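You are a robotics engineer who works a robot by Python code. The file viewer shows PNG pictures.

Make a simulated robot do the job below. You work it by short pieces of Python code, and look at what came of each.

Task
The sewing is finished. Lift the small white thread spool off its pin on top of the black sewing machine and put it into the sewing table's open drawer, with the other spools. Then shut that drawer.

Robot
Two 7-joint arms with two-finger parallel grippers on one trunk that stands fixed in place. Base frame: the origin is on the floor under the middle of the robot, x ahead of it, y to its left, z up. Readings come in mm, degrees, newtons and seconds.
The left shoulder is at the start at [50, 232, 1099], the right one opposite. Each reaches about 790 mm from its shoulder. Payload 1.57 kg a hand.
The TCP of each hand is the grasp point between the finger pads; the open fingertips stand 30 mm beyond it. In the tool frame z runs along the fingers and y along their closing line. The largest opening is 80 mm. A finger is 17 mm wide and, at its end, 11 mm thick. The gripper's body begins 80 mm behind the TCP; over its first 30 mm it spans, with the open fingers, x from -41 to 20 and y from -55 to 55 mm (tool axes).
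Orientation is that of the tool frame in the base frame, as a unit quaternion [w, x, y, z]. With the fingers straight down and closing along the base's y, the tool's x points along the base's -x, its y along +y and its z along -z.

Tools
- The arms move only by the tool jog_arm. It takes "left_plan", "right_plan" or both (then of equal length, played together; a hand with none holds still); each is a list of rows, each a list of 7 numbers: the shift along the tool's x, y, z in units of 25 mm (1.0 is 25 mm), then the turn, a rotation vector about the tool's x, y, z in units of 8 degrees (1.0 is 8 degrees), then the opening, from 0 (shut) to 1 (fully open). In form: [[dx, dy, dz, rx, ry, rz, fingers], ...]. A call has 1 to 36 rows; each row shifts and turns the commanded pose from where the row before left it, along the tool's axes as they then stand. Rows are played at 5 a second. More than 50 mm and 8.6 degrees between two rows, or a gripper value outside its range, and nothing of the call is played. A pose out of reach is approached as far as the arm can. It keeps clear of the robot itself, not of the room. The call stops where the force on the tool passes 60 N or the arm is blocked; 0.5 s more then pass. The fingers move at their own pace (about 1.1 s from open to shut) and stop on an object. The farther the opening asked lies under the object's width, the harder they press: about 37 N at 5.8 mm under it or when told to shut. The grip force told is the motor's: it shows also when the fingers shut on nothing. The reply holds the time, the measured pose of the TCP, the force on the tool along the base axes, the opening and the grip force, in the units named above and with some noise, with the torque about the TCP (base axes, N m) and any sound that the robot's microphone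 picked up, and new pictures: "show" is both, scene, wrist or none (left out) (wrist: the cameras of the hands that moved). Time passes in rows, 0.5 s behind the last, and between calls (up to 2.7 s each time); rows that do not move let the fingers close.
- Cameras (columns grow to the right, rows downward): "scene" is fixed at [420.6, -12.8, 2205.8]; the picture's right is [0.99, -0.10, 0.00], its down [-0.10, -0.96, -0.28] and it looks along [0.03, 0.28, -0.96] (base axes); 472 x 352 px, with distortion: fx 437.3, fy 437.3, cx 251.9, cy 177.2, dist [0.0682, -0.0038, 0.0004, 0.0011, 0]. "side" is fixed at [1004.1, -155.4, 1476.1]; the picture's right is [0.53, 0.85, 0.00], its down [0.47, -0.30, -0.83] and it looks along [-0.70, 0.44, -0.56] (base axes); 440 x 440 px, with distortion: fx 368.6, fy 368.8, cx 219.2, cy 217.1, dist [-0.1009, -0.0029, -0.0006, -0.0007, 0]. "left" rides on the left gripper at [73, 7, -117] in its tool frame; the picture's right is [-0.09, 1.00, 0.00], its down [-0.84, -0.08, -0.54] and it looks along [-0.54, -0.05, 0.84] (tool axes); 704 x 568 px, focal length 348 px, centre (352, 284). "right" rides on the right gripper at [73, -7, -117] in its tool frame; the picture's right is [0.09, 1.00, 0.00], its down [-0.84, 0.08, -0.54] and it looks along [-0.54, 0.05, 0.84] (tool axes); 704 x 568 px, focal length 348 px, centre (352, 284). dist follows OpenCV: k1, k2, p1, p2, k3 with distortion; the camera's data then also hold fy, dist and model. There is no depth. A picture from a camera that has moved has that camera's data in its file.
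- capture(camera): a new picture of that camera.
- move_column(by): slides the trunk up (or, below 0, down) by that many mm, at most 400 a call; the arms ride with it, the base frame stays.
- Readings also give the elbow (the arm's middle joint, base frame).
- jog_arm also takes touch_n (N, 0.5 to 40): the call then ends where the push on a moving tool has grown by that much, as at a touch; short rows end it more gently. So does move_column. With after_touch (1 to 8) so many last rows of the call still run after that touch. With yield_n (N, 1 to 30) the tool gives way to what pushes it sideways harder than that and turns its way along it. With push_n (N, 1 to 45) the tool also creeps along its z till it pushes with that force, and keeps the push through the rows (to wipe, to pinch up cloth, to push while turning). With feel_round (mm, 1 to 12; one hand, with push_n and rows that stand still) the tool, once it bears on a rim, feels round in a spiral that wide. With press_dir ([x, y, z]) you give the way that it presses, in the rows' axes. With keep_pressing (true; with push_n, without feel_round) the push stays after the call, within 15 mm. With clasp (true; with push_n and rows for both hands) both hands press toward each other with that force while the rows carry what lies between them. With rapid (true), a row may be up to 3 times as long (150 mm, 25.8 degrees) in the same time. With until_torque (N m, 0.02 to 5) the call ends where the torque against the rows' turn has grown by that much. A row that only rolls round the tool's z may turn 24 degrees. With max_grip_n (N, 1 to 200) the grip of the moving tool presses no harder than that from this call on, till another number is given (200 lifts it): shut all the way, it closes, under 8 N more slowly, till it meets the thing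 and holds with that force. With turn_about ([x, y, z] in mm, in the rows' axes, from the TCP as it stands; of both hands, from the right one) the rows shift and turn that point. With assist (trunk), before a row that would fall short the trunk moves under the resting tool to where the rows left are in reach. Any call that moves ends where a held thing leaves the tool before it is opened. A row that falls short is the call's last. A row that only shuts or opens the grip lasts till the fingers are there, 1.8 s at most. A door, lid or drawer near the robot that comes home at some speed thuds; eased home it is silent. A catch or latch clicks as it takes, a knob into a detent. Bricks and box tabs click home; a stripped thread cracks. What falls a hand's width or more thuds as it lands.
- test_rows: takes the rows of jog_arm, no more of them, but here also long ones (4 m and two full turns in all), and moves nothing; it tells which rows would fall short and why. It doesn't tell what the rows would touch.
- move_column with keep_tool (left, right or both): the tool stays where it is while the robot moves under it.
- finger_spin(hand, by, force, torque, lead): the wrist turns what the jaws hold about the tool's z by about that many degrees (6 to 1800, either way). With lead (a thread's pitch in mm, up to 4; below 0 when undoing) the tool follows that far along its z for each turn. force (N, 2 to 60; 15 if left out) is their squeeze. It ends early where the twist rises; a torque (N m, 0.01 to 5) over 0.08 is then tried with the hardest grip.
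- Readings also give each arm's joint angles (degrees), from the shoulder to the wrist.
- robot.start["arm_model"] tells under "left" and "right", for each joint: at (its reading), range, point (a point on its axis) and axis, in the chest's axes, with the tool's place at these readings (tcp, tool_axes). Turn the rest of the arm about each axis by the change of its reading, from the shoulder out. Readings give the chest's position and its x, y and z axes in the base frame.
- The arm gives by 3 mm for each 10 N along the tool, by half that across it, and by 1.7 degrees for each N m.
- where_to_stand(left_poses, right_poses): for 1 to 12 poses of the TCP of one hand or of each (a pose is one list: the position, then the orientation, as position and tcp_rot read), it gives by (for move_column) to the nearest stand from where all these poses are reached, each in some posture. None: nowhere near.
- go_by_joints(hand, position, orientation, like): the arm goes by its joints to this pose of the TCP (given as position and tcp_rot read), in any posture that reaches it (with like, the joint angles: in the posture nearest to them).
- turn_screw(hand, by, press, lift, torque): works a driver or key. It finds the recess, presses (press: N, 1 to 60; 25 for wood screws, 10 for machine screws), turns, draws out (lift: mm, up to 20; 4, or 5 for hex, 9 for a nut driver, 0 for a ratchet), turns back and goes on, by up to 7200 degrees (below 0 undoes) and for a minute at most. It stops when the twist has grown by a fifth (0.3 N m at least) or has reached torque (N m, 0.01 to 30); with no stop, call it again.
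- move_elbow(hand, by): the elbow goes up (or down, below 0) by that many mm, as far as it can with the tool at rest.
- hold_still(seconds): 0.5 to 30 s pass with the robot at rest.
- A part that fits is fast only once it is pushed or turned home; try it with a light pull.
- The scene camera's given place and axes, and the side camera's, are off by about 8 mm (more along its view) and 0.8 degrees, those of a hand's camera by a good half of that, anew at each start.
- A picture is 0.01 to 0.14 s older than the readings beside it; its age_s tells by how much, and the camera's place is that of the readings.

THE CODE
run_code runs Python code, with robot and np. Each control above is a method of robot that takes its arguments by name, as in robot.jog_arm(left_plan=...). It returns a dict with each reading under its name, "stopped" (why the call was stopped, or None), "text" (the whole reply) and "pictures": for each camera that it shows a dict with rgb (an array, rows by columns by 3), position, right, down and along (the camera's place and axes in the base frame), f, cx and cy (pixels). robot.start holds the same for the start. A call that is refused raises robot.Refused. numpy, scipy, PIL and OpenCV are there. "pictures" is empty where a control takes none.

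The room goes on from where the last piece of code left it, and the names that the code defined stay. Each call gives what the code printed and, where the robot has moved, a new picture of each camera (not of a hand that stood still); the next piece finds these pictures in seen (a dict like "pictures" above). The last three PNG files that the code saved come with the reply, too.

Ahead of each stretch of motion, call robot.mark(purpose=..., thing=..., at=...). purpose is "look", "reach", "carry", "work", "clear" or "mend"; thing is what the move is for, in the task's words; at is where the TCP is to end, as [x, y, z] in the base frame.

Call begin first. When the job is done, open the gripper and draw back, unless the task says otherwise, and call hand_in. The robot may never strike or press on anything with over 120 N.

Request:
begin()

```text
The code runs in /workdir/runs/start0.
time_s: 0.0
left_position: [300.8, 329.9, 1234.4]
left_tcp_rot: [0.0, 0.0, 1.0, 0.0]
left_contact_force: [0.2, 0.0, -0.2]
left_torque: [-0.01, -0.02, 0.01]
left_gripper_width: 79.9
left_finger_force: 0.0
left_joint angles: [2.2, 137.8, 30.3, 89.9, 142.9, -111.9, 23.7]
left_elbow: [57.2, 422.1, 1322.6]
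right_position: [347.8, 4.2, 1286.3]
right_tcp_rot: [0.001, 0.0, 1.0, 0.001]
right_contact_force: [0.0, -0.3, -0.2]
right_torque: [-0.04, -0.04, -0.02]
right_gripper_width: 79.8
right_finger_force: 0.1
right_joint angles: [155.2, -6.1, -119.3, 45.5, -20.7, 115.2, -130.0]
right_elbow: [181.5, -184.8, 1357.6]
trunk travel left (down, up): [-267.0, 176.0]
chest position: [1.1, 0.4, 1097.8]
chest axes: [[1.0, -0.0002, 0.0], [0.0002, 1.0, 0.0], [0.0, 0.0, 1.0]]
at 0 s; pictures: scene, right, left, side
```

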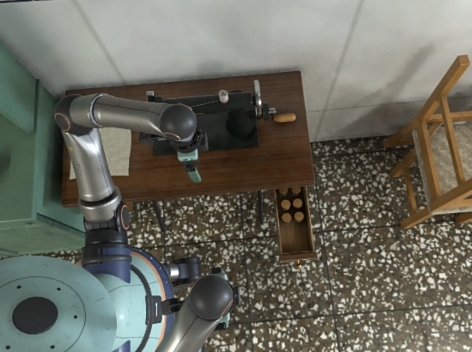

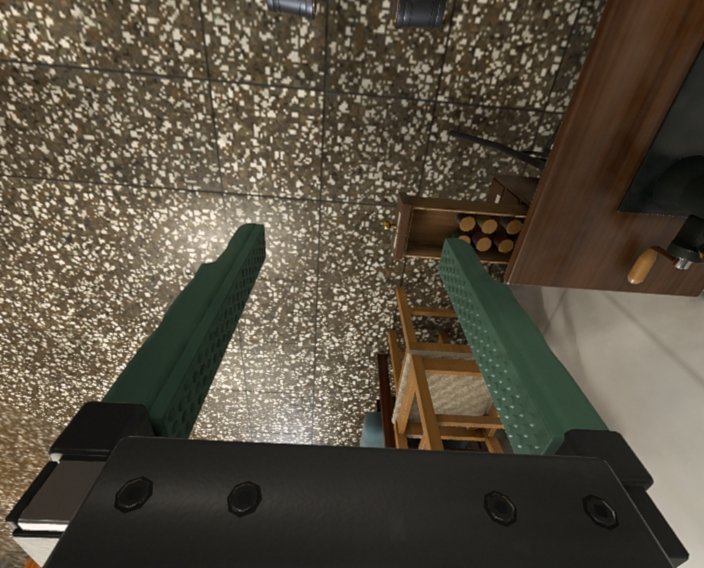

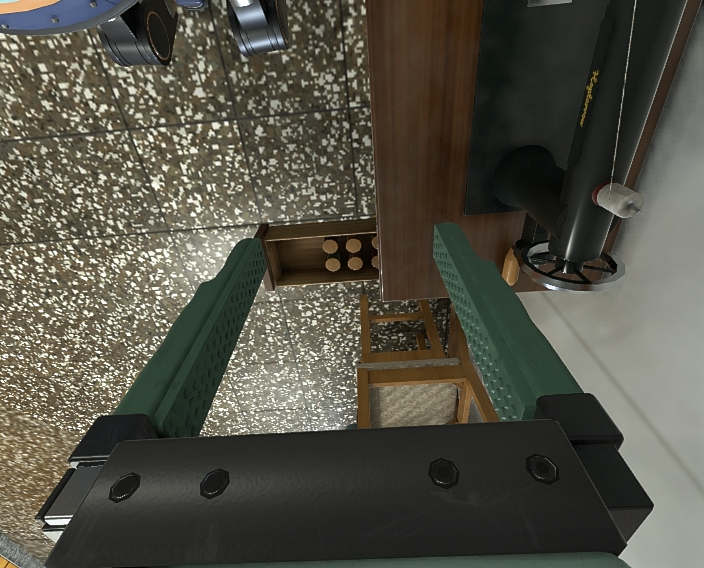

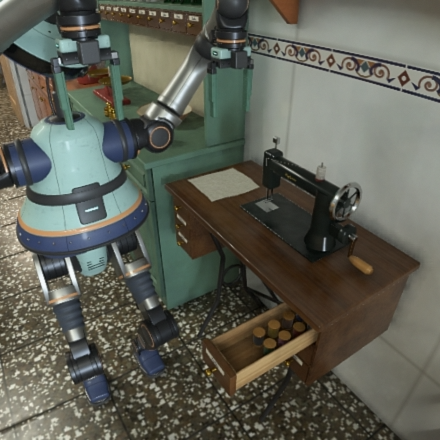

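```python
import cv2, json
from PIL import Image
S=robot.start
print(S.keys())
for k,p in S['pictures'].items():
    print(k,{a:(b if a!='rgb' else b.shape) for a,b in p.items()})
print(json.dumps(S['arm_model'],default=str))
def crop(p,box,sc,name):
    im=Image.fromarray(np.asarray(p['rgb']).astype(np.uint8)).crop(box)
    im=im.resize((im.width*sc,im.height*sc),Image.BICUBIC); im.save(name)
P=S['pictures']
crop(P['scene'],(130,60,340,280),5,'a.png')
crop(P['side'],(180,120,430,410),4,'b.png')
crop(P['left'],(480,120,680,320),5,'c.png')
```

```text
dict_keys(['stopped', 'text', 'time_s', 'left_position', 'left_tcp_rot', 'left_contact_force', 'left_torque', 'left_gripper_width', 'left_finger_force', 'left_joint angles', 'left_elbow', 'right_position', 'right_tcp_rot', 'right_contact_force', 'right_torque', 'right_gripper_width', 'right_finger_force', 'right_joint angles', 'right_elbow', 'trunk travel left (down, up)', 'chest position', 'chest axes', 'pictures', 'arm_model'])
scene {'position': array([ 420.6,  -12.8, 2205.8]), 'right': array([ 0.9948, -0.1018,  0.    ]), 'down': array([-0.0977, -0.9555, -0.2785]), 'along': array([ 0.0283,  0.277 , -0.9604]), 'f': 437.3, 'cx': 251.9, 'cy': 177.2, 'fy': 437.3, 'dist': array([ 0.0682, -0.0038,  0.0004,  0.0011,  0.    ]), 'model': 'radial', 'age_s': 0.124, 'rgb': (352, 472, 3)}
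right {'position': array([ 275.7,   -3.3, 1405.5]), 'right': array([-0.0913,  0.9959,  0.    ]), 'down': array([0.837 , 0.0767, 0.5418]), 'along': array([ 0.5396,  0.0495, -0.8406]), 'f': 348.1, 'cx': 352.0, 'cy': 284.0, 'age_s': 0.113, 'rgb': (568, 704, 3)}
left {'position': array([ 226.2,  335.4, 1351.7]), 'right': array([0.0918, 0.9957, 0.0012]), 'down': array([ 0.8364, -0.0777,  0.5427]), 'along': array([ 0.5405, -0.0489, -0.84  ]), 'f': 348.1, 'cx': 352.0, 'cy': 284.0, 'age_s': 0.115, 'rgb': (568, 704, 3)}
side {'position': array([1004.1, -155.4, 1476.1]), 'right': array([0.5347, 0.8451, 0.    ]), 'down': array([ 0.4694, -0.297 , -0.8316]), 'along': array([-0.7027,  0.4446, -0.5554]), 'f': 368.6, 'cx': 219.2, 'cy': 217.1, 'fy': 368.8, 'dist': array([-0.1009, -0.0029, -0.0006, -0.0007,  0.    ]), 'model': 'radial', 'age_s': 0.131, 'rgb': (440, 440, 3)}
{"left": {"at": [2.24, 137.81, 30.34, 89.91, 142.89, -111.95, 23.72], "range": [[-66.0, 170.0], [-23.0, 147.0], [-147.0, 147.0], [2.0, 144.0], [-164.0, 164.0], [-115.0, 115.0], [-172.0, 172.0]], "point": [[50.0, 167.7, 0.0], [50.0, 232.1, 0.0], [47.4, 291.4, 65.4], [58.5, 422.4, 225.5], [135.3, 401.8, 274.4], [299.8, 329.5, 346.8], [299.9, 329.5, 291.8]], "axis": [[0.0, -1.0, 0.0], [0.9992, 0.0, 0.0391], [0.029, -0.6716, -0.7403], [0.5274, 0.6394, -0.5595], [-0.8491, 0.3732, -0.3739], [-0.4023, -0.9155, -0.0001], [-0.0002, 0.0, 1.0]], "slides": [false, false, false, false, false, false, false], "tcp": [299.9, 329.5, 136.8], "tool_axes": [[-1.0, 0.0, -0.0002], [0.0, 1.0, 0.0], [0.0002, 0.0, -1.0]]}, "right": {"at": [155.16, -6.05, -119.27, 45.53, -20.67, 115.16, -130.01], "range": [[-66.0, 170.0], [-23.0, 147.0], [-147.0, 147.0], [2.0, 144.0], [-164.0, 164.0], [-115.0, 115.0], [-172.0, 172.0]], "point": [[50.0, -167.7,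 0.0], [50.0, -232.1, 0.0], [86.9, -222.8, 79.7], [181.1, -183.7, 260.0], [234.5, -131.2, 315.8], [347.2, 3.1, 398.3], [347.2, 3.2, 343.3]], "axis": [[0.0, -1.0, 0.0], [0.9075, 0.0, -0.4201], [0.4177, 0.1054, 0.9024], [-0.8133, 0.4862, 0.3197], [0.5817, 0.6929, 0.426], [-0.766, 0.6428, 0.0004], [0.0003, 0.001, -1.0]], "slides": [false, false, false, false, false, false, false], "tcp": [347.3, 3.3, 188.3], "tool_axes": [[-1.0, -0.0002, -0.0003], [-0.0002, 1.0, 0.001], [0.0003, 0.001, -1.0]]}}
at 0 s; pictures: a.png, b.png, c.png
```

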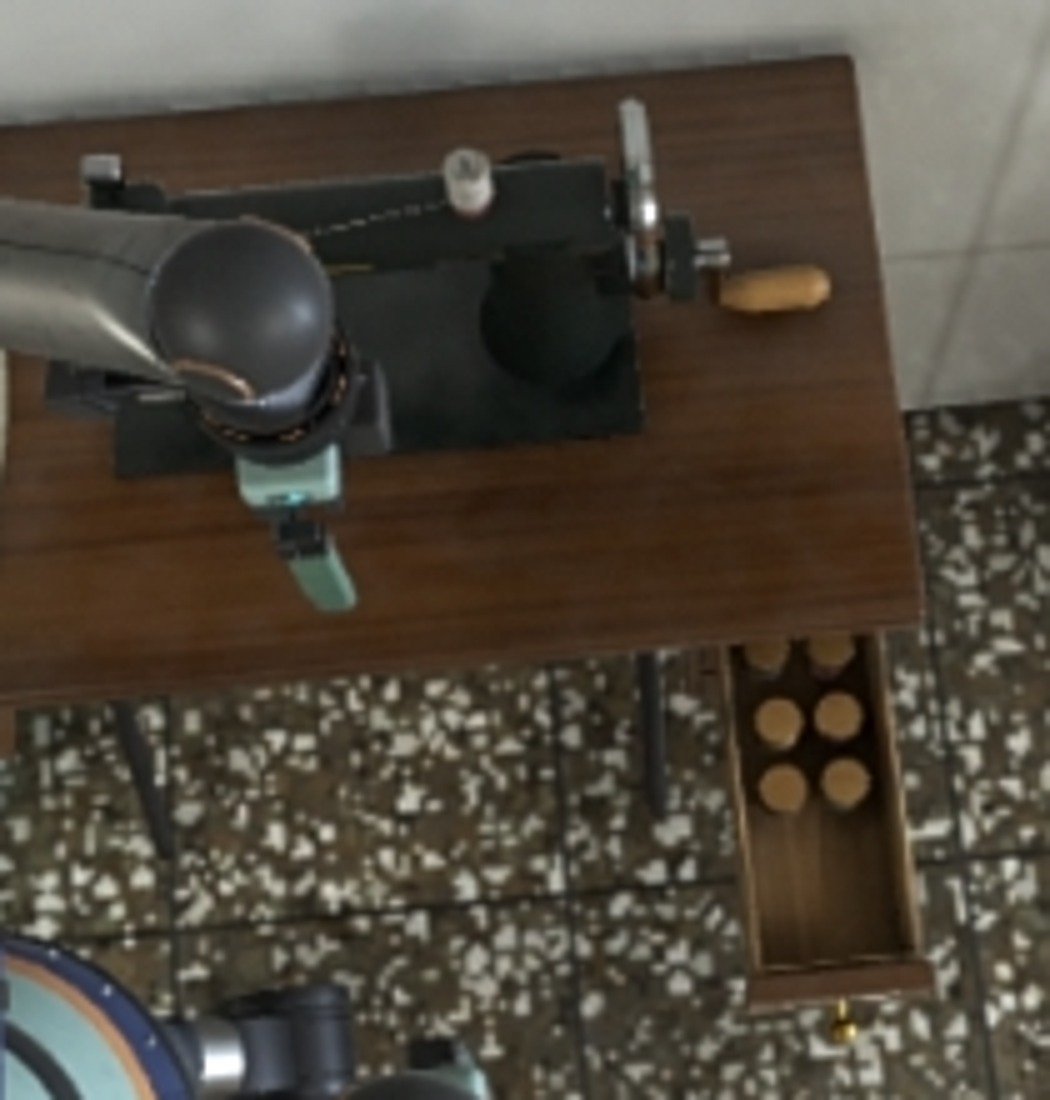

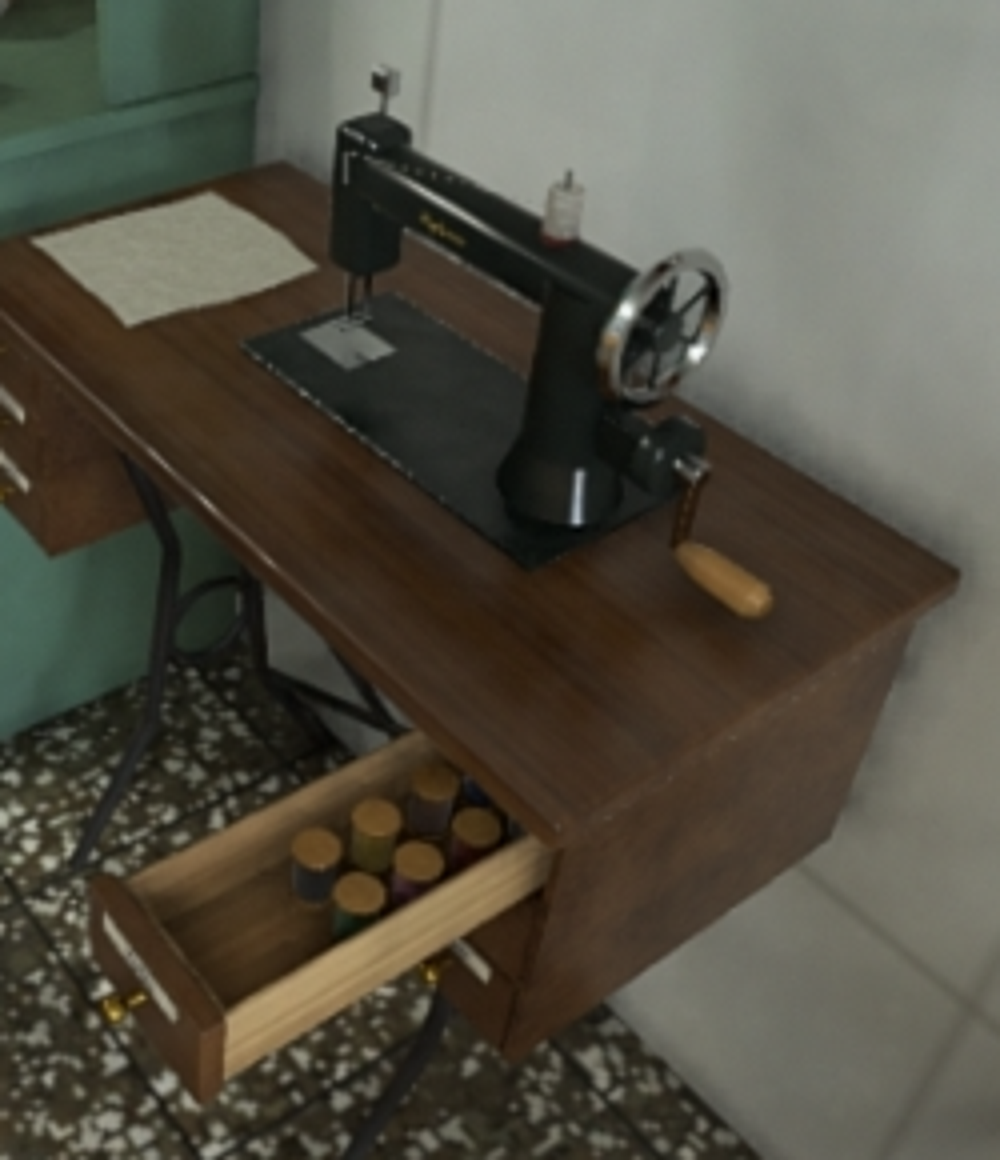

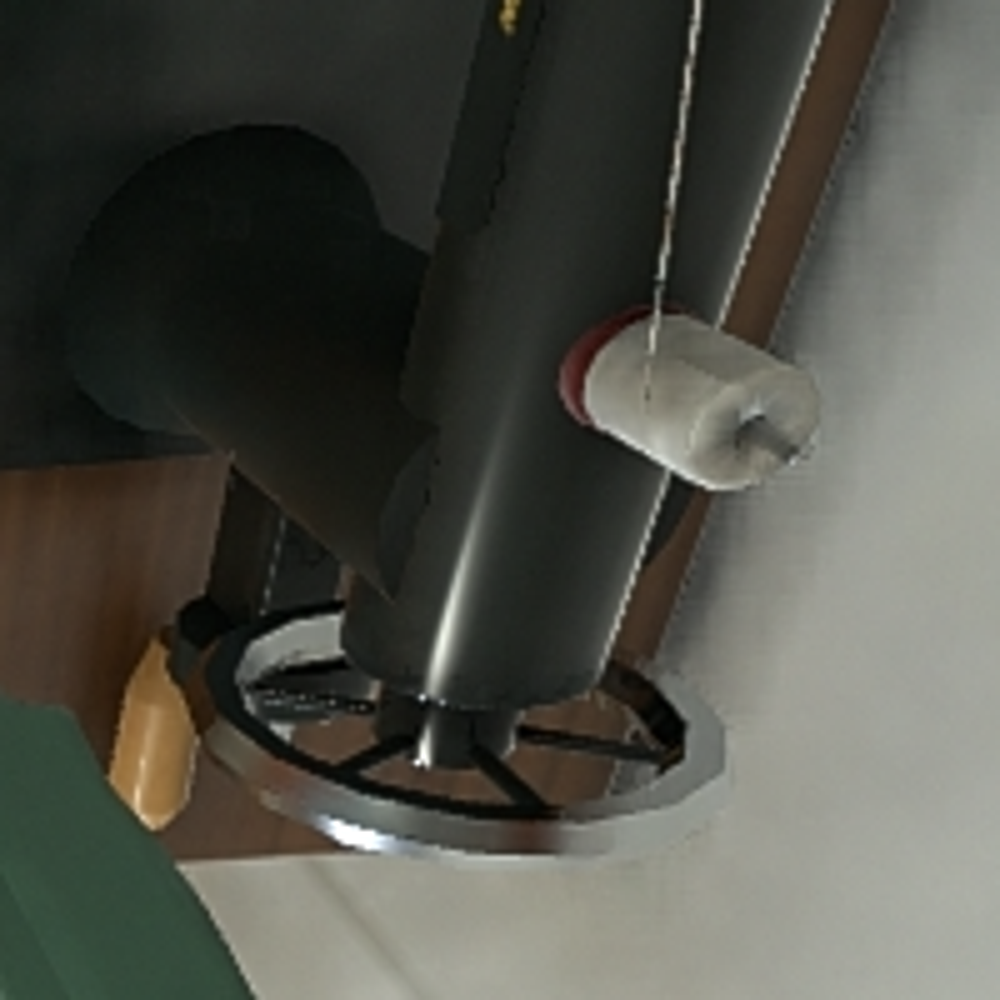

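```python
from scipy.spatial.transform import Rotation as Rot
def ray(p,u,v):
    f=p['f']; fy=p.get('fy',f)
    K=np.array([[f,0,p['cx']],[0,fy,p['cy']],[0,0,1.]])
    d=np.asarray(p.get('dist',np.zeros(5)),float)
    x,y=cv2.undistortPoints(np.array([[[u,v]]],float),K,d)[0,0]
    r=x*np.asarray(p['right'])+y*np.asarray(p['down'])+np.asarray(p['along'])
    return np.asarray(p['position'],float), r/np.linalg.norm(r)
def proj(p,X):
    f=p['f']; fy=p.get('fy',f)
    K=np.array([[f,0,p['cx']],[0,fy,p['cy']],[0,0,1.]])
    d=np.asarray(p.get('dist',np.zeros(5)),float)
    X=np.atleast_2d(X)-p['position']
    C=np.stack([X@p['right'],X@p['down'],X@p['along']],1)
    return cv2.projectPoints(C.astype(float),np.zeros(3),np.zeros(3),K,d)[0][:,0]
def tri(obs):
    A=np.zeros((3,3));b=np.zeros(3);rs=[]
    for p,u,v in obs:
        o,r=ray(p,u,v);M=np.eye(3)-np.outer(r,r);A+=M;b+=M@o;rs.append((o,M))
    X=np.linalg.solve(A,b)
    return X.round(1),[round(float(np.linalg.norm(M@(X-o))),1) for o,M in rs]
def onz(p,u,v,z):
    o,r=ray(p,u,v);return (o+r*(z-o[2])/r[2]).round(1)
sc,sd,L,R_=P['scene'],P['side'],P['left'],P['right']
a=lambda x,y:(sc,130+x/5-.5,60+y/5-.5)
b=lambda x,y:(sd,180+x/4-.5,120+y/4-.5)
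c=lambda x,y:(L,480+x/5-.5,120+y/5-.5)
print('spool top',tri([a(466,168),b(566,187),c(755,428)]))
print('pin top',tri([a(466,160),b(569,172),c(790,452)]))
print('spool bottom',tri([a(471,194),b(561,232),c(645,375)]))
print('table FR',tri([a(921,612),b(560,832),(L,382,300),(R_,505,283)]))
print('table BR',tri([a(851,57),b(958,572)]))
crop(P['left'],(240,200,400,320),6,'a.png')
crop(P['right'],(370,170,550,310),6,'b.png')
crop(P['side'],(195,290,335,405),8,'c.png')
```

```text
spool top (array([ 378.7,  590.5, 1026.7]), [17.2, 10.8, 9.7])
pin top (array([ 379.4,  589.9, 1038.3]), [17.2, 10.4, 9.8])
spool bottom (array([379.9, 591.3, 991.6]), [16.9, 10.5, 9.6])
table FR (array([653.3, 360.5, 770.9]), [16.7, 8.3, 7.3, 4.4])
table BR (array([662. , 756.3, 803.7]), [13.4, 13.4])
at 0 s; pictures: a.png, b.png, c.png
```

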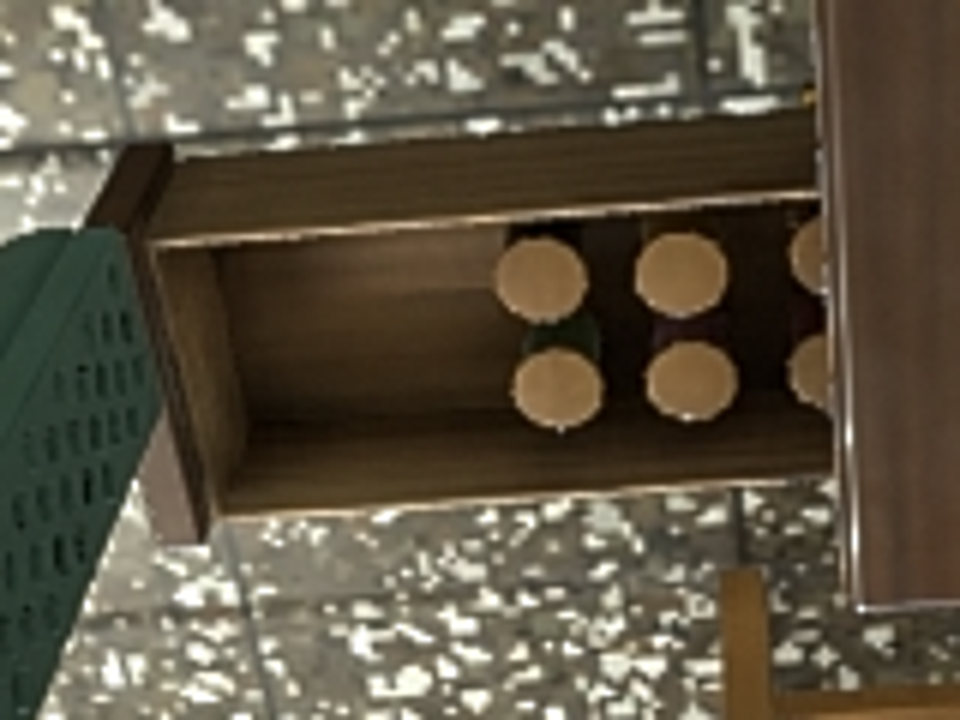

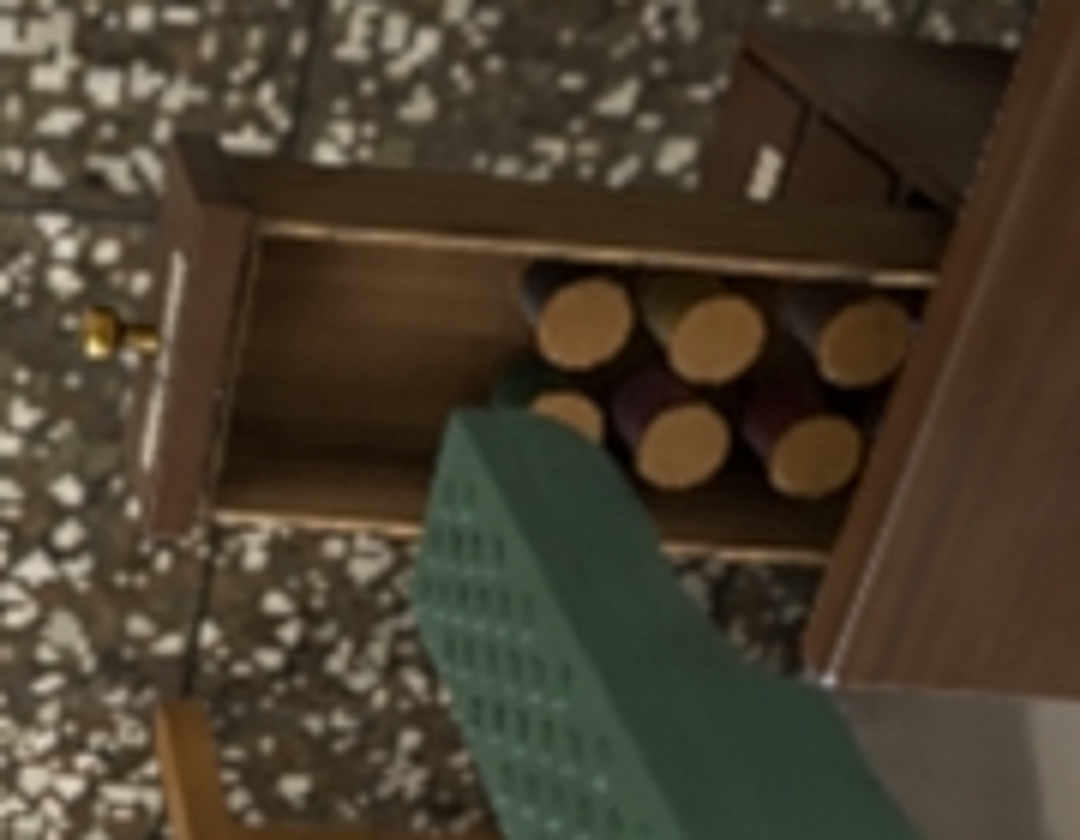

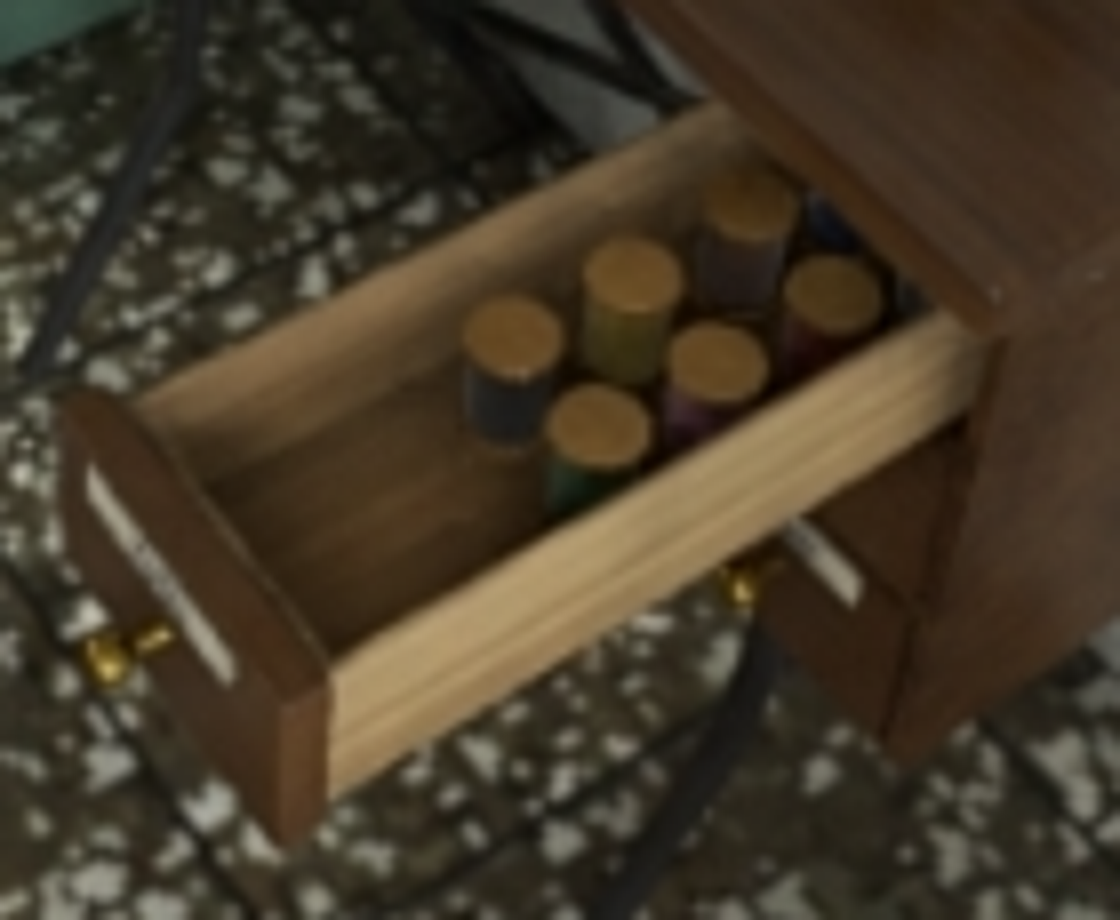

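```python
from scipy.optimize import least_squares
def mk(name,x0,y0,s): return lambda x,y:(name,x0+x/s-.5,y0+y/s-.5)
a0=mk('scene',130,60,5); b0=mk('side',180,120,4); c0=mk('left',480,120,5)
a1=mk('left',240,200,6); b1=mk('right',370,170,6); c1=mk('side',195,290,8)
OBS={
'spool_top':[a0(466,168),b0(566,187),c0(755,428)],
'pin_top':[a0(466,160),b0(569,172),c0(790,452)],
'spool_bot':[a0(471,194),b0(561,232),c0(645,375)],
'tFR':[a0(921,612),c1(995,293),a1(860,608),b1(828,682)],
'tBR':[a0(851,57),b0(958,572)],
's1':[a0(783,788),c1(513,337),a1(541,279),b1(585,323)],
's2':[a0(845,783),c1(598,425),a1(558,388)],
's3':[a0(778,720),c1(632,275),a1(681,273),b1(716,339)],
's4':[a0(839,715),c1(717,362),a1(691,381),b1(682,446)],
's5':[c1(750,203),b1(864,343)],
's6':[c1(832,294),b1(815,456)],
'knob':[a0(845,1027),c1(108,660),b1(100,333)],
'dNF':[a0(757,968),c1(135,403),a1(155,245),b1(258,229)],
'dFF':[a0(915,957),c1(333,668),a1(218,517),b1(215,515)],
'frontFar':[a0(935,990),c1(283,703),b1(150,535)],
'frontNear':[a0(748,1003),c1(62,402),b1(200,203)],
'plateFR':[a0(643,430),b0(529,567),('left',465,213.5),('right',618,209)],
'crank':[a0(828,285),b0(765,603),('right',634,282)],
}
def adj(p,d):
    q=dict(p); Rm=Rot.from_rotvec(np.radians(d[3:])).as_matrix()
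    q['position']=p['position']+d[:3]
    for k in('right','down','along'): q[k]=Rm@p[k]
    return q
cams=['scene','side','left','right']; sig={'scene':(6,.6),'side':(6,.6),'left':(3,.35),'right':(3,.35)}
names=list(OBS)
X0=np.concatenate([np.zeros(24)]+[tri([(P[n],u,v) for n,u,v in OBS[k]])[0] for k in names])
def res(x):
    C={n:adj(P[n],x[6*i:6*i+6]) for i,n in enumerate(cams)}
    r=[]
    for i,n in enumerate(cams): r+=list(x[6*i:6*i+3]/sig[n][0])+list(x[6*i+3:6*i+6]/sig[n][1])
    for j,k in enumerate(names):
        for n,u,v in OBS[k]: r+=list((proj(C[n],x[24+3*j:27+3*j])[0]-[u,v])/.6)
    return np.array(r)
s=least_squares(res,X0)
print(s.cost); print(s.x[:24].reshape(4,6).round(2))
C={n:adj(P[n],s.x[6*i:6*i+6]) for i,n in enumerate(cams)}
PT={k:s.x[24+3*j:27+3*j] for j,k in enumerate(names)}
for k in names: print(k,PT[k].round(1),tri([(C[n],u,v) for n,u,v in OBS[k]])[1])
```

```text
14.266109614859944
[[-3.21 -0.97  1.55 -0.04  0.68  0.91]
 [ 0.22  1.24  1.94  0.2   0.08 -0.1 ]
 [ 0.6  -0.52  0.51 -0.19 -0.23  0.34]
 [ 0.15  0.45 -1.38  0.08  0.22 -0.62]]
spool_top [ 368.7  591.1 1029.7] [0.3, 0.3, 0.1]
pin_top [ 369.2  590.4 1040.9] [0.3, 0.3, 0.4]
spool_bot [370.  591.7 994.8] [0.5, 0.3, 0.5]
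tFR [644.2 360.3 780.1] [2.1, 0.6, 0.3, 1.5]
tBR [643.  780.4 782.5] [0.2, 0.2]
s1 [541.5 261.4 721. ] [0.1, 0.4, 0.1, 0.4]
s2 [583.9 261.9 721.5] [0.7, 0.3, 0.5]
s3 [543.1 308.6 721.8] [0.4, 0.3, 0.3, 0.1]
s4 [585.2 308.7 721.5] [0.6, 0.2, 0.5, 0.2]
s5 [540.7 361.1 721.7] [0.1, 0.1]
s6 [585.  357.8 721.9] [0.1, 0.1]
knob [564.9  96.3 707.1] [2.4, 0.9, 1.7]
dNF [510.5 139.1 737.6] [0.5, 0.3, 0.6, 1.0]
dFF [617.  139.3 737.6] [2.1, 1.3, 0.6, 2.6]
frontFar [623.9 117.  745.9] [1.9, 0.6, 1.4]
frontNear [501.6 117.2 743.6] [0.6, 1.1, 0.7]
plateFR [465.7 506.6 788.8] [1.1, 0.3, 0.3, 0.9]
crank [602.1 592.  814.4] [0.9, 0.6, 0.6]
at 0 s; pictures: none, as the robot has not moved
```

```python
def T(obs): return tri([(C[n],u,v) for n,u,v in obs])
def onp(ob,ax,val):
    n,u,v=ob; o,r=ray(C[n] if isinstance(n,str) else n,u,v); return (o+r*(val-o[ax])/r[ax]).round(1)
print('s1 bottom',onp(c1(510,410),0,541.5),onp(c1(510,410),1,261.4))
print('floor far-front corner',onp(a1(245,425),0,613),onp(a1(245,425),1,141))
print('drawer side bottom',onp(c1(330,800),0,619))
print('front bottom',onp(c1(280,838),0,624))
print('lower drawer front corner',onp(c1(890,760),0,624),onp(c1(915,605),0,624))
print('lower knob',onp(c1(738,587),0,564))
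print('spool dia', np.linalg.norm(onp(c0(755,365),2,1029.7)-onp(c0(745,490),2,1029.7)), np.linalg.norm(onp(c0(692,435),2,1029.7)-onp(c0(820,415),2,1029.7)))
print('other dia', np.linalg.norm(onp(a1(496,279),2,721)-onp(a1(587,279),2,721)))
def q2R(q): return Rot.from_quat([q[1],q[2],q[3],q[0]])
def R2q(R): x,y,z,w=R.as_quat(); return [w,x,y,z]
def rows_from(p0,R0,poses):
    rows=[];p=np.array(p0,float);R=R0
    for pp,RR,g in poses:
        d=R.inv().apply(np.array(pp)-p)/25; r=np.degrees((R.inv()*RR).as_rotvec())/8
        rows.append([float(v) for v in (*d,*r,g)]); p=np.array(pp,float);R=RR
    return rows
DOWN=q2R([0,0,1,0])
p0=S['left_position']
for tilt in (0,25,40):
    RP=Rot.from_euler('x',tilt,degrees=True)*DOWN
    poses=[((369,591,1100),DOWN,.7),((369,591,1033),DOWN,.7),((369,591,1100),DOWN,.7),((563,200,850),DOWN,.7),((563,200,712),DOWN,.7),((563,200,800),DOWN,.7),((563,50,800),RP,.7),((563,50,725),RP,.7),((563,330,725),RP,.7)]
    print(tilt,RP.apply([0,0,1]),robot.test_rows(left_plan=rows_from(p0,DOWN,poses))['text'])
```

```text
s1 bottom [541.5 263.1 682.4] [543.4 261.4 685.5]
floor far-front corner [613.  138.7 680.4] [608.4 141.  688.3]
drawer side bottom [619.  139.1 669.9]
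front bottom [624.  117.9 675.7]
lower drawer front corner [624.  397.9 466.8] [624.  388.4 573.8]
lower knob [564.  364.3 531.5]
spool dia 26.584393918237097 23.186418438387612
other dia 30.610619072472222
0 [ 0.  0. -1.] left hand would fall short: row 4, 5, 6, 7, 8, 9 (row 4: joint 1, 2 at its end (1 is at the shoulder); short by 76.0 mm and 0.0 degrees; another posture of the arm reaches the last pose; with assist the robot looks for a place from which the rows are in reach)
25 [ 0.          0.42261826 -0.90630779] left hand would fall short: row 4, 5, 6, 7, 8, 9 (row 4: joint 1, 2 at its end (1 is at the shoulder); short by 76.0 mm and 0.0 degrees; another posture of the arm reaches the last pose; with assist the robot looks for a place from which the rows are in reach)
40 [ 0.          0.64278761 -0.76604444] left hand would fall short: row 4, 5, 6, 7, 8, 9 (row 4: joint 1, 2 at its end (1 is at the shoulder); short by 76.0 mm and 0.0 degrees; another posture of the arm reaches the last pose; with assist the robot looks for a place from which the rows are in reach)
at 0 s; pictures: scene, side
```

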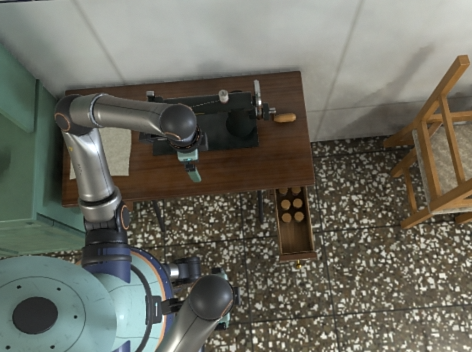

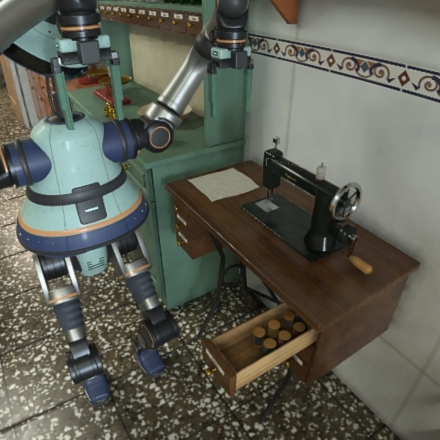

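```python
AM=S['arm_model']; CH=np.array(S['chest position'])
def fk(hand,q,ch=None):
    m=AM[hand]; ch=CH if ch is None else ch
    Rm=np.eye(3);t=np.zeros(3);pts=[]
    for i in range(7):
        p=np.array(m['point'][i]);ax=np.array(m['axis'][i])
        pts.append(Rm@p+t+ch)
        Ri=Rot.from_rotvec(ax/np.linalg.norm(ax)*np.radians(q[i]-m['at'][i])).as_matrix()
        t=Rm@(p-Ri@p)+t;Rm=Rm@Ri
    return Rm@np.array(m['tcp'])+t+ch, Rm@np.array(m['tool_axes']).T, np.array(pts)
def ik(hand,p,R,q0,ch=None,w=.02):
    rg=np.array(AM[hand]['range']);q0=np.clip(q0,rg[:,0]+.01,rg[:,1]-.01)
    def f(q):
        pp,RR,_=fk(hand,q,ch)
        return np.concatenate([pp-p,5*np.degrees((Rot.from_matrix(RR)*R.inv()).as_rotvec()),w*(q-q0)])
    s=least_squares(f,q0,bounds=(rg[:,0],rg[:,1]),max_nfev=60)
    return s.x,np.linalg.norm(s.fun[:6])
rng=np.random.default_rng(0); rg=np.array(AM['left']['range'])
for nm,p in (('above spool',(369,591,1100)),('spool',(369,591,1033)),('drawer',(563,200,716)),('shut',(563,340,725))):
    out=[]
    for k in range(25):
        q,e=ik('left',np.array(p,float),DOWN,rng.uniform(rg[:,0],rg[:,1]),w=.002)
        if e<1: out.append(q)
    print(nm)
    for q in sorted(out,key=lambda q:q[0]): print('  ',q.round(0),fk('left',q)[2][3].round(0))
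print(robot.where_to_stand(left_poses=[[369,591,1100,0,0,1,0],[563,200,716,0,0,1,0],[563,340,725,0,0,1,0],[563,50,725,0,0,1,0]])['text'])
```

```text
above spool
   [ -34.  110.   55.   59.   95. -115.  -15.] [ 126.  503. 1188.]
   [ -27.  112.   43.   59.  100. -112.  -16.] [ 121.  500. 1201.]
   [-24. 114.  36.  59. -76. 110. 164.] [ 119.  497. 1210.]
   [ -23.  114.   35.   59.  105. -109.  -16.] [ 118.  497. 1212.]
   [-18. 119.  21.  59. -66. 104. 162.] [ 114.  487. 1233.]
   [-17. 139. -18.  59. 150. -88. -32.] [ 134.  429. 1302.]
   [107.  18.  65.  59.  85. 115.  99.] [ 311.  339. 1188.]
   [107.  18.  65.  59.  85. 115.  99.] [ 311.  339. 1188.]
   [ 127.   14.   95.   59. -128.  -97.  -74.] [ 277.  325. 1264.]
   [ 135.   16.  107.   59. -141.  -91.  -69.] [ 253.  331. 1289.]
   [ 138.   17.  112.   59. -147.  -89.  -66.] [ 241.  336. 1299.]
   [ 146.   70. -124.   59.  -85.  115.  165.] [ 126.  503. 1188.]
   [ 146.   70. -125.   59.   95. -115.  -15.] [ 126.  503. 1188.]
   [ 147.   70. -127.   59.   96. -115.  -15.] [ 125.  503. 1190.]
   [155.  29. 142.  59.  -5.  84. 135.] [ 170.  386. 1320.]
   [ 156.   66. -143.   59.  -76.  110.  164.] [ 119.  497. 1209.]
   [ 158.   65. -147.   59.  -74.  108.  163.] [ 118.  495. 1214.]
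spool
   [-24. 147. -34.  69. -11.  72. 138.] [ 165.  402. 1310.]
   [-16. 134. -18.  69. -36.  78. 152.] [ 125.  449. 1284.]
   [-15. 131. -14.  69. -40.  80. 154.] [ 119.  457. 1277.]
   [-15. 112.  14.  69. 111. -96. -14.] [ 100.  503. 1205.]
   [-14. 128. -11.  69. -45.  82. 157.] [ 113.  466. 1267.]
   [-13. 121.   0.  69. -57.  89. 162.] [ 103.  486. 1239.]
   [  95.   16.   66.   69.  -87. -113.  -85.] [ 327.  331. 1132.]
   [ 99.  15.  71.  69.  88. 109.  95.] [ 327.  325. 1149.]
   [107.  13.  80.  69.  77. 101.  96.] [ 321.  316. 1183.]
   [110.  79. -84.  69. -96. 115. 168.] [ 120.  518. 1124.]
   [ 110.   79.  -84.   69.   84. -115.  -12.] [ 119.  518. 1125.]
   [118.  12.  94.  69.  61.  91. 100.] [ 302.  314. 1230.]
   [ 129.   79. -108.   69.  -91.  111.  168.] [ 113.  518. 1140.]
   [135.  16. 116.  69.  35.  78. 112.] [ 254.  333. 1287.]
   [135.  17. 116.  69.  34.  78. 112.] [ 252.  334. 1288.]
   [ 139.   78. -121.   69.   92. -109.  -12.] [ 110.  517. 1149.]
   [140.  19. 123.  69.  24.  75. 117.] [ 234.  346. 1300.]
   [ 140.   78. -123.   69.  -87.  109.  168.] [ 109.  517. 1151.]
drawer
   [ 47.  -5.   3.  51.  -6. -97.   1.] [278. 206. 911.]
   [ 47.   3. -15.  51.  13. -97.  10.] [281. 243. 913.]
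   [ 48. -13.  21.  51. -25. -95.  -7.] [279. 172. 920.]
   [ 49. -14.  23.  51. 154.  94. 172.] [279. 169. 922.]
   [ 51. -18.  35.  51. 143.  92. 167.] [282. 150. 933.]
   [ 52.  13. -39.  51.  37. -92.  20.] [290. 284. 933.]
   [ 58.  17. -56.  51.  52. -87.  25.] [299. 305. 955.]
   [ 66.  21. -76.  51.  70. -79.  29.] [310. 319. 986.]
   [  66.   21.  -77.   51. -110.   79. -151.] [311. 319. 987.]
   [ 74.  21. -96.  51.  86. -71.  31.] [ 321.  321. 1019.]
   [  84.   18. -121.   51.  -72.   61. -151.] [ 334.  307. 1058.]
   [ 87. -23. 130.  51.  63.  57. 160.] [ 327.  132. 1072.]
   [ 87. -23. 130.  51.  63.  57. 160.] [ 327.  132. 1072.]
   [ 87. -23. 130.  51.  63.  57. 160.] [ 327.  132. 1072.]
   [  89.   15. -134.   51.  121.  -56.   27.] [ 339.  294. 1076.]
   [  90.   13. -139.   51.  -53.   54. -155.] [ 341.  287. 1083.]
   [  92.  -18.  147.   51. -135.  -52.  -15.] [ 335.  153. 1092.]
shut
   [ 58.  -7.  51.  47. -44. -90. -29.] [307. 215. 952.]
   [ 58.  30. -52.  47.  56. -85.   9.] [281. 366. 969.]
   [ 59.  31. -54.  47.  58. -85.   9.] [281. 368. 973.]
   [ 64. -10.  68.  47. 120.  84. 147.] [318. 200. 975.]
   [ 71. -12.  87.  47. -77. -77. -36.] [ 329.  193. 1005.]
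   [ 75.  34. -97.  47.  92. -70.  13.] [ 297.  381. 1030.]
   [ 78. -11. 103.  47. -92. -70. -37.] [ 336.  195. 1030.]
   [  78.   34. -104.   47.  -83.   68. -167.] [ 300.  380. 1039.]
   [  78.   34. -105.   47.   98.  -68.   13.] [ 301.  380. 1040.]
   [  80.   33. -109.   47.  101.  -66.   13.] [ 302.  378. 1045.]
   [  80.   33. -109.   47.  -79.   66. -167.] [ 303.  378. 1046.]
   [  80.   33. -109.   47.  101.  -66.   13.] [ 303.  378. 1046.]
   [  80.   33. -110.   47.  -78.   66. -168.] [ 303.  377. 1047.]
   [  81.   33. -113.   47.  -76.   65. -168.] [ 304.  376. 1051.]
   [  84.   -9.  120.   47. -107.  -64.  -36.] [ 342.  205. 1056.]
   [  84.   31. -122.   47.  -68.   62. -169.] [ 309.  371. 1062.]
   [  85.   -8.  124.   47. -111.  -62.  -35.] [ 343.  209. 1062.]
   [  89.   -5.  136.   47. -125.  -57.  -32.] [ 346.  223. 1079.]
   [  89.   28. -137.   47.  -54.   57. -172.] [ 318.  358. 1080.]
by: None
at 0 s; pictures: scene, side
```

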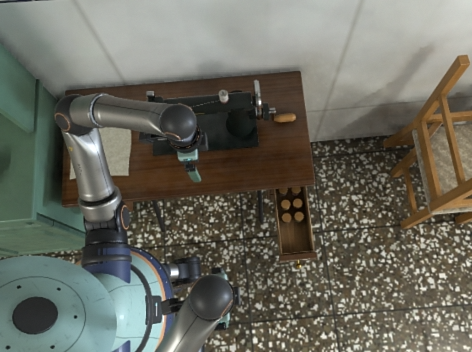

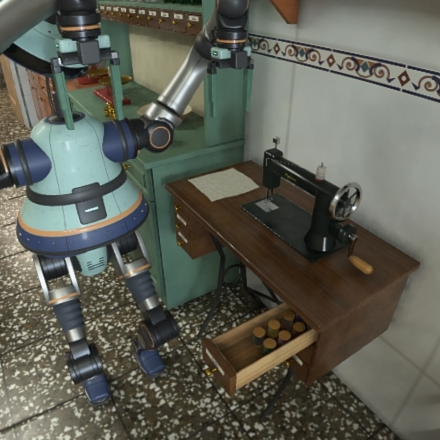

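```python
for p in ([369,591,1100],[369,591,1033],[563,200,716],[563,340,725],[563,50,725]):
    print(p,robot.where_to_stand(left_poses=[p+[0,0,1,0]])['text'])
q0=np.array(S['left_joint angles'])
def tiltR(yaw,tilt): return Rot.from_euler('z',yaw,degrees=True)*Rot.from_euler('y',-tilt,degrees=True)*DOWN
for p,R in (((369,591,1100),DOWN),((360,560,1100),DOWN),((345,580,1110),tiltR(0,15)),((350,570,1110),tiltR(35,15))):
    q1,e=ik('left',np.array(p,float),R,np.array([140,75,-120,62,95,-110,-15.]))
    print(p,R.apply([0,0,1]).round(2),q1.round(0),round(e,1))
    for t in np.linspace(0,1,11):
        pp,RR,pts=fk('left',q0+(q1-q0)*t)
        print('   ',pp.round(0),RR[:,2].round(2),'elbow',pts[3].round(0),'wrist',pts[5].round(0))
print('right',fk('right',S['right_joint angles'])[2].round(0))
```

```text
[369, 591, 1100] by: 100.0
[369, 591, 1033] by: 100.0
[563, 200, 716] by: -100.0
[563, 340, 725] by: -100.0
[563, 50, 725] by: -100.0
(369, 591, 1100) [ 0.  0. -1.] [ 146.   70. -125.   59.   95. -115.  -15.] 0.0
    [ 301.  330. 1234.] [-0. -0. -1.] elbow [  60.  423. 1323.] wrist [ 301.  330. 1444.]
    [ 278.  413. 1237.] [ 0.12 -0.09 -0.99] elbow [  13.  451. 1292.] wrist [ 254.  431. 1445.]
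    [ 254.  483. 1215.] [ 0.2  -0.18 -0.96] elbow [ -17.  476. 1250.] wrist [ 211.  520. 1417.]
    [ 240.  533. 1172.] [ 0.26 -0.28 -0.93] elbow [ -28.  496. 1203.] wrist [ 187.  591. 1366.]
    [ 244.  561. 1121.] [ 0.27 -0.37 -0.89] elbow [ -21.  512. 1160.] wrist [ 188.  638. 1308.]
    [ 264.  571. 1074.] [ 0.24 -0.43 -0.87] elbow [1.000e+00 5.220e+02 1.126e+03] wrist [ 213.  662. 1256.]
    [ 294.  568. 1040.] [ 0.19 -0.46 -0.87] elbow [  33.  527. 1107.] wrist [ 255.  665. 1223.]
    [ 326.  561. 1025.] [ 0.12 -0.43 -0.89] elbow [  68.  527. 1106.] wrist [ 301.  652. 1213.]
    [ 354.  560. 1030.] [ 0.06 -0.34 -0.94] elbow [  99.  523. 1121.] wrist [ 341.  631. 1227.]
    [ 370.  569. 1055.] [ 0.02 -0.19 -0.98] elbow [ 120.  515. 1150.] wrist [ 366.  609. 1262.]
    [ 369.  591. 1100.] [ 0.  0. -1.] elbow [ 126.  503. 1188.] wrist [ 369.  591. 1310.]
(360, 560, 1100) [ 0.  0. -1.] [ 155.   72. -133.   70.   99. -115.   -7.] 0.0
    [ 301.  330. 1234.] [-0. -0. -1.] elbow [  60.  423. 1323.] wrist [ 301.  330. 1444.]
    [ 274.  411. 1235.] [ 0.11 -0.08 -0.99] elbow [  10.  451. 1292.] wrist [ 252.  428. 1443.]
    [ 248.  477. 1211.] [ 0.19 -0.18 -0.96] elbow [ -22.  475. 1249.] wrist [ 208.  515. 1413.]
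    [ 234.  522. 1167.] [ 0.24 -0.29 -0.93] elbow [ -35.  495. 1201.] wrist [ 184.  582. 1362.]
    [ 239.  545. 1117.] [ 0.24 -0.38 -0.89] elbow [ -29.  511. 1156.] wrist [ 187.  625. 1304.]
    [ 260.  549. 1073.] [ 0.21 -0.45 -0.87] elbow [  -6.  521. 1122.] wrist [ 215.  644. 1255.]
    [ 291.  542. 1043.] [ 0.16 -0.48 -0.87] elbow [  26.  527. 1104.] wrist [ 258.  642. 1225.]
    [ 323.  532. 1031.] [ 0.09 -0.44 -0.89] elbow [  60.  527. 1103.] wrist [ 303.  624. 1219.]
    [ 349.  528. 1038.] [ 0.04 -0.34 -0.94] elbow [  89.  524. 1120.] wrist [ 340.  600. 1235.]
    [ 363.  537. 1061.] [ 0.01 -0.19 -0.98] elbow [ 107.  518. 1150.] wrist [ 360.  576. 1267.]
    [ 360.  560. 1100.] [ 0. -0. -1.] elbow [ 108.  508. 1187.] wrist [ 360.  560. 1310.]
(345, 580, 1110) [ 0.26  0.   -0.97] [ 153.   85. -113.   79.   88. -115.   -8.] 0.0
    [ 301.  330. 1234.] [-0. -0. -1.] elbow [  60.  423. 1323.] wrist [ 301.  330. 1444.]
    [ 274.  405. 1242.] [ 0.12 -0.03 -0.99] elbow [   9.  446. 1298.] wrist [ 248.  412. 1451.]
    [ 244.  470. 1229.] [ 0.22 -0.08 -0.97] elbow [ -28.  466. 1260.] wrist [ 198.  487. 1433.]
    [ 222.  519. 1197.] [ 0.28 -0.14 -0.95] elbow [ -48.  484. 1215.] wrist [ 163.  549. 1396.]
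    [ 216.  552. 1156.] [ 0.32 -0.21 -0.92] elbow [ -52.  499. 1171.] wrist [ 149.  596. 1350.]
    [ 227.  570. 1115.] [ 0.33 -0.26 -0.91] elbow [ -40.  511. 1133.] wrist [ 157.  625. 1306.]
    [ 251.  575. 1084.] [ 0.32 -0.3  -0.9 ] elbow [ -16.  520. 1106.] wrist [ 183.  637. 1273.]
    [ 281.  573. 1067.] [ 0.3  -0.29 -0.91] elbow [  13.  525. 1092.] wrist [ 218.  634. 1258.]
    [ 311.  570. 1067.] [ 0.28 -0.24 -0.93] elbow [  41.  527. 1094.] wrist [ 252.  620. 1262.]
    [ 334.  571. 1082.] [ 0.26 -0.14 -0.95] elbow [  64.  527. 1108.] wrist [ 278.  601. 1282.]
    [ 345.  580. 1110.] [ 0.26 -0.   -0.97] elbow [  77.  525. 1131.] wrist [ 291.  580. 1313.]
(350, 570, 1110) [ 0.21  0.15 -0.97] [ 156.   84. -118.   86.   84. -115.   31.] 0.0
    [ 301.  330. 1234.] [-0. -0. -1.] elbow [  60.  423. 1323.] wrist [ 301.  330. 1444.]
    [ 273.  407. 1239.] [ 0.11 -0.03 -0.99] elbow [   8.  446. 1297.] wrist [ 249.  412. 1447.]
    [ 242.  471. 1221.] [ 0.2  -0.07 -0.98] elbow [ -29.  468. 1258.] wrist [ 201.  486. 1427.]
    [ 222.  519. 1186.] [ 0.25 -0.13 -0.96] elbow [ -48.  486. 1212.] wrist [ 169.  546. 1387.]
    [ 218.  549. 1142.] [ 0.28 -0.19 -0.94] elbow [ -50.  501. 1167.] wrist [ 160.  588. 1340.]
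    [ 232.  563. 1101.] [ 0.28 -0.23 -0.93] elbow [ -36.  513. 1129.] wrist [ 173.  612. 1297.]
    [ 257.  565. 1071.] [ 0.26 -0.25 -0.93] elbow [ -11.  521. 1103.] wrist [ 202.  618. 1267.]
    [ 289.  561. 1057.] [ 0.24 -0.23 -0.94] elbow [  19.  526. 1092.] wrist [ 238.  608. 1255.]
    [ 318.  557. 1059.] [ 0.22 -0.15 -0.96] elbow [  48.  528. 1096.] wrist [ 272.  588. 1262.]
    [ 341.  559. 1078.] [ 0.21 -0.02 -0.98] elbow [  69.  527. 1113.] wrist [ 296.  563. 1283.]
    [ 350.  570. 1110.] [ 0.21  0.15 -0.97] elbow [  80.  523. 1138.] wrist [ 305.  539. 1313.]
right [[  51. -167. 1098.]
 [  51. -232. 1098.]
 [  88. -222. 1178.]
 [ 182. -183. 1358.]
 [ 235. -131. 1414.]
 [ 348.    4. 1496.]
 [ 348.    4. 1441.]]
at 0 s; pictures: scene, side
```

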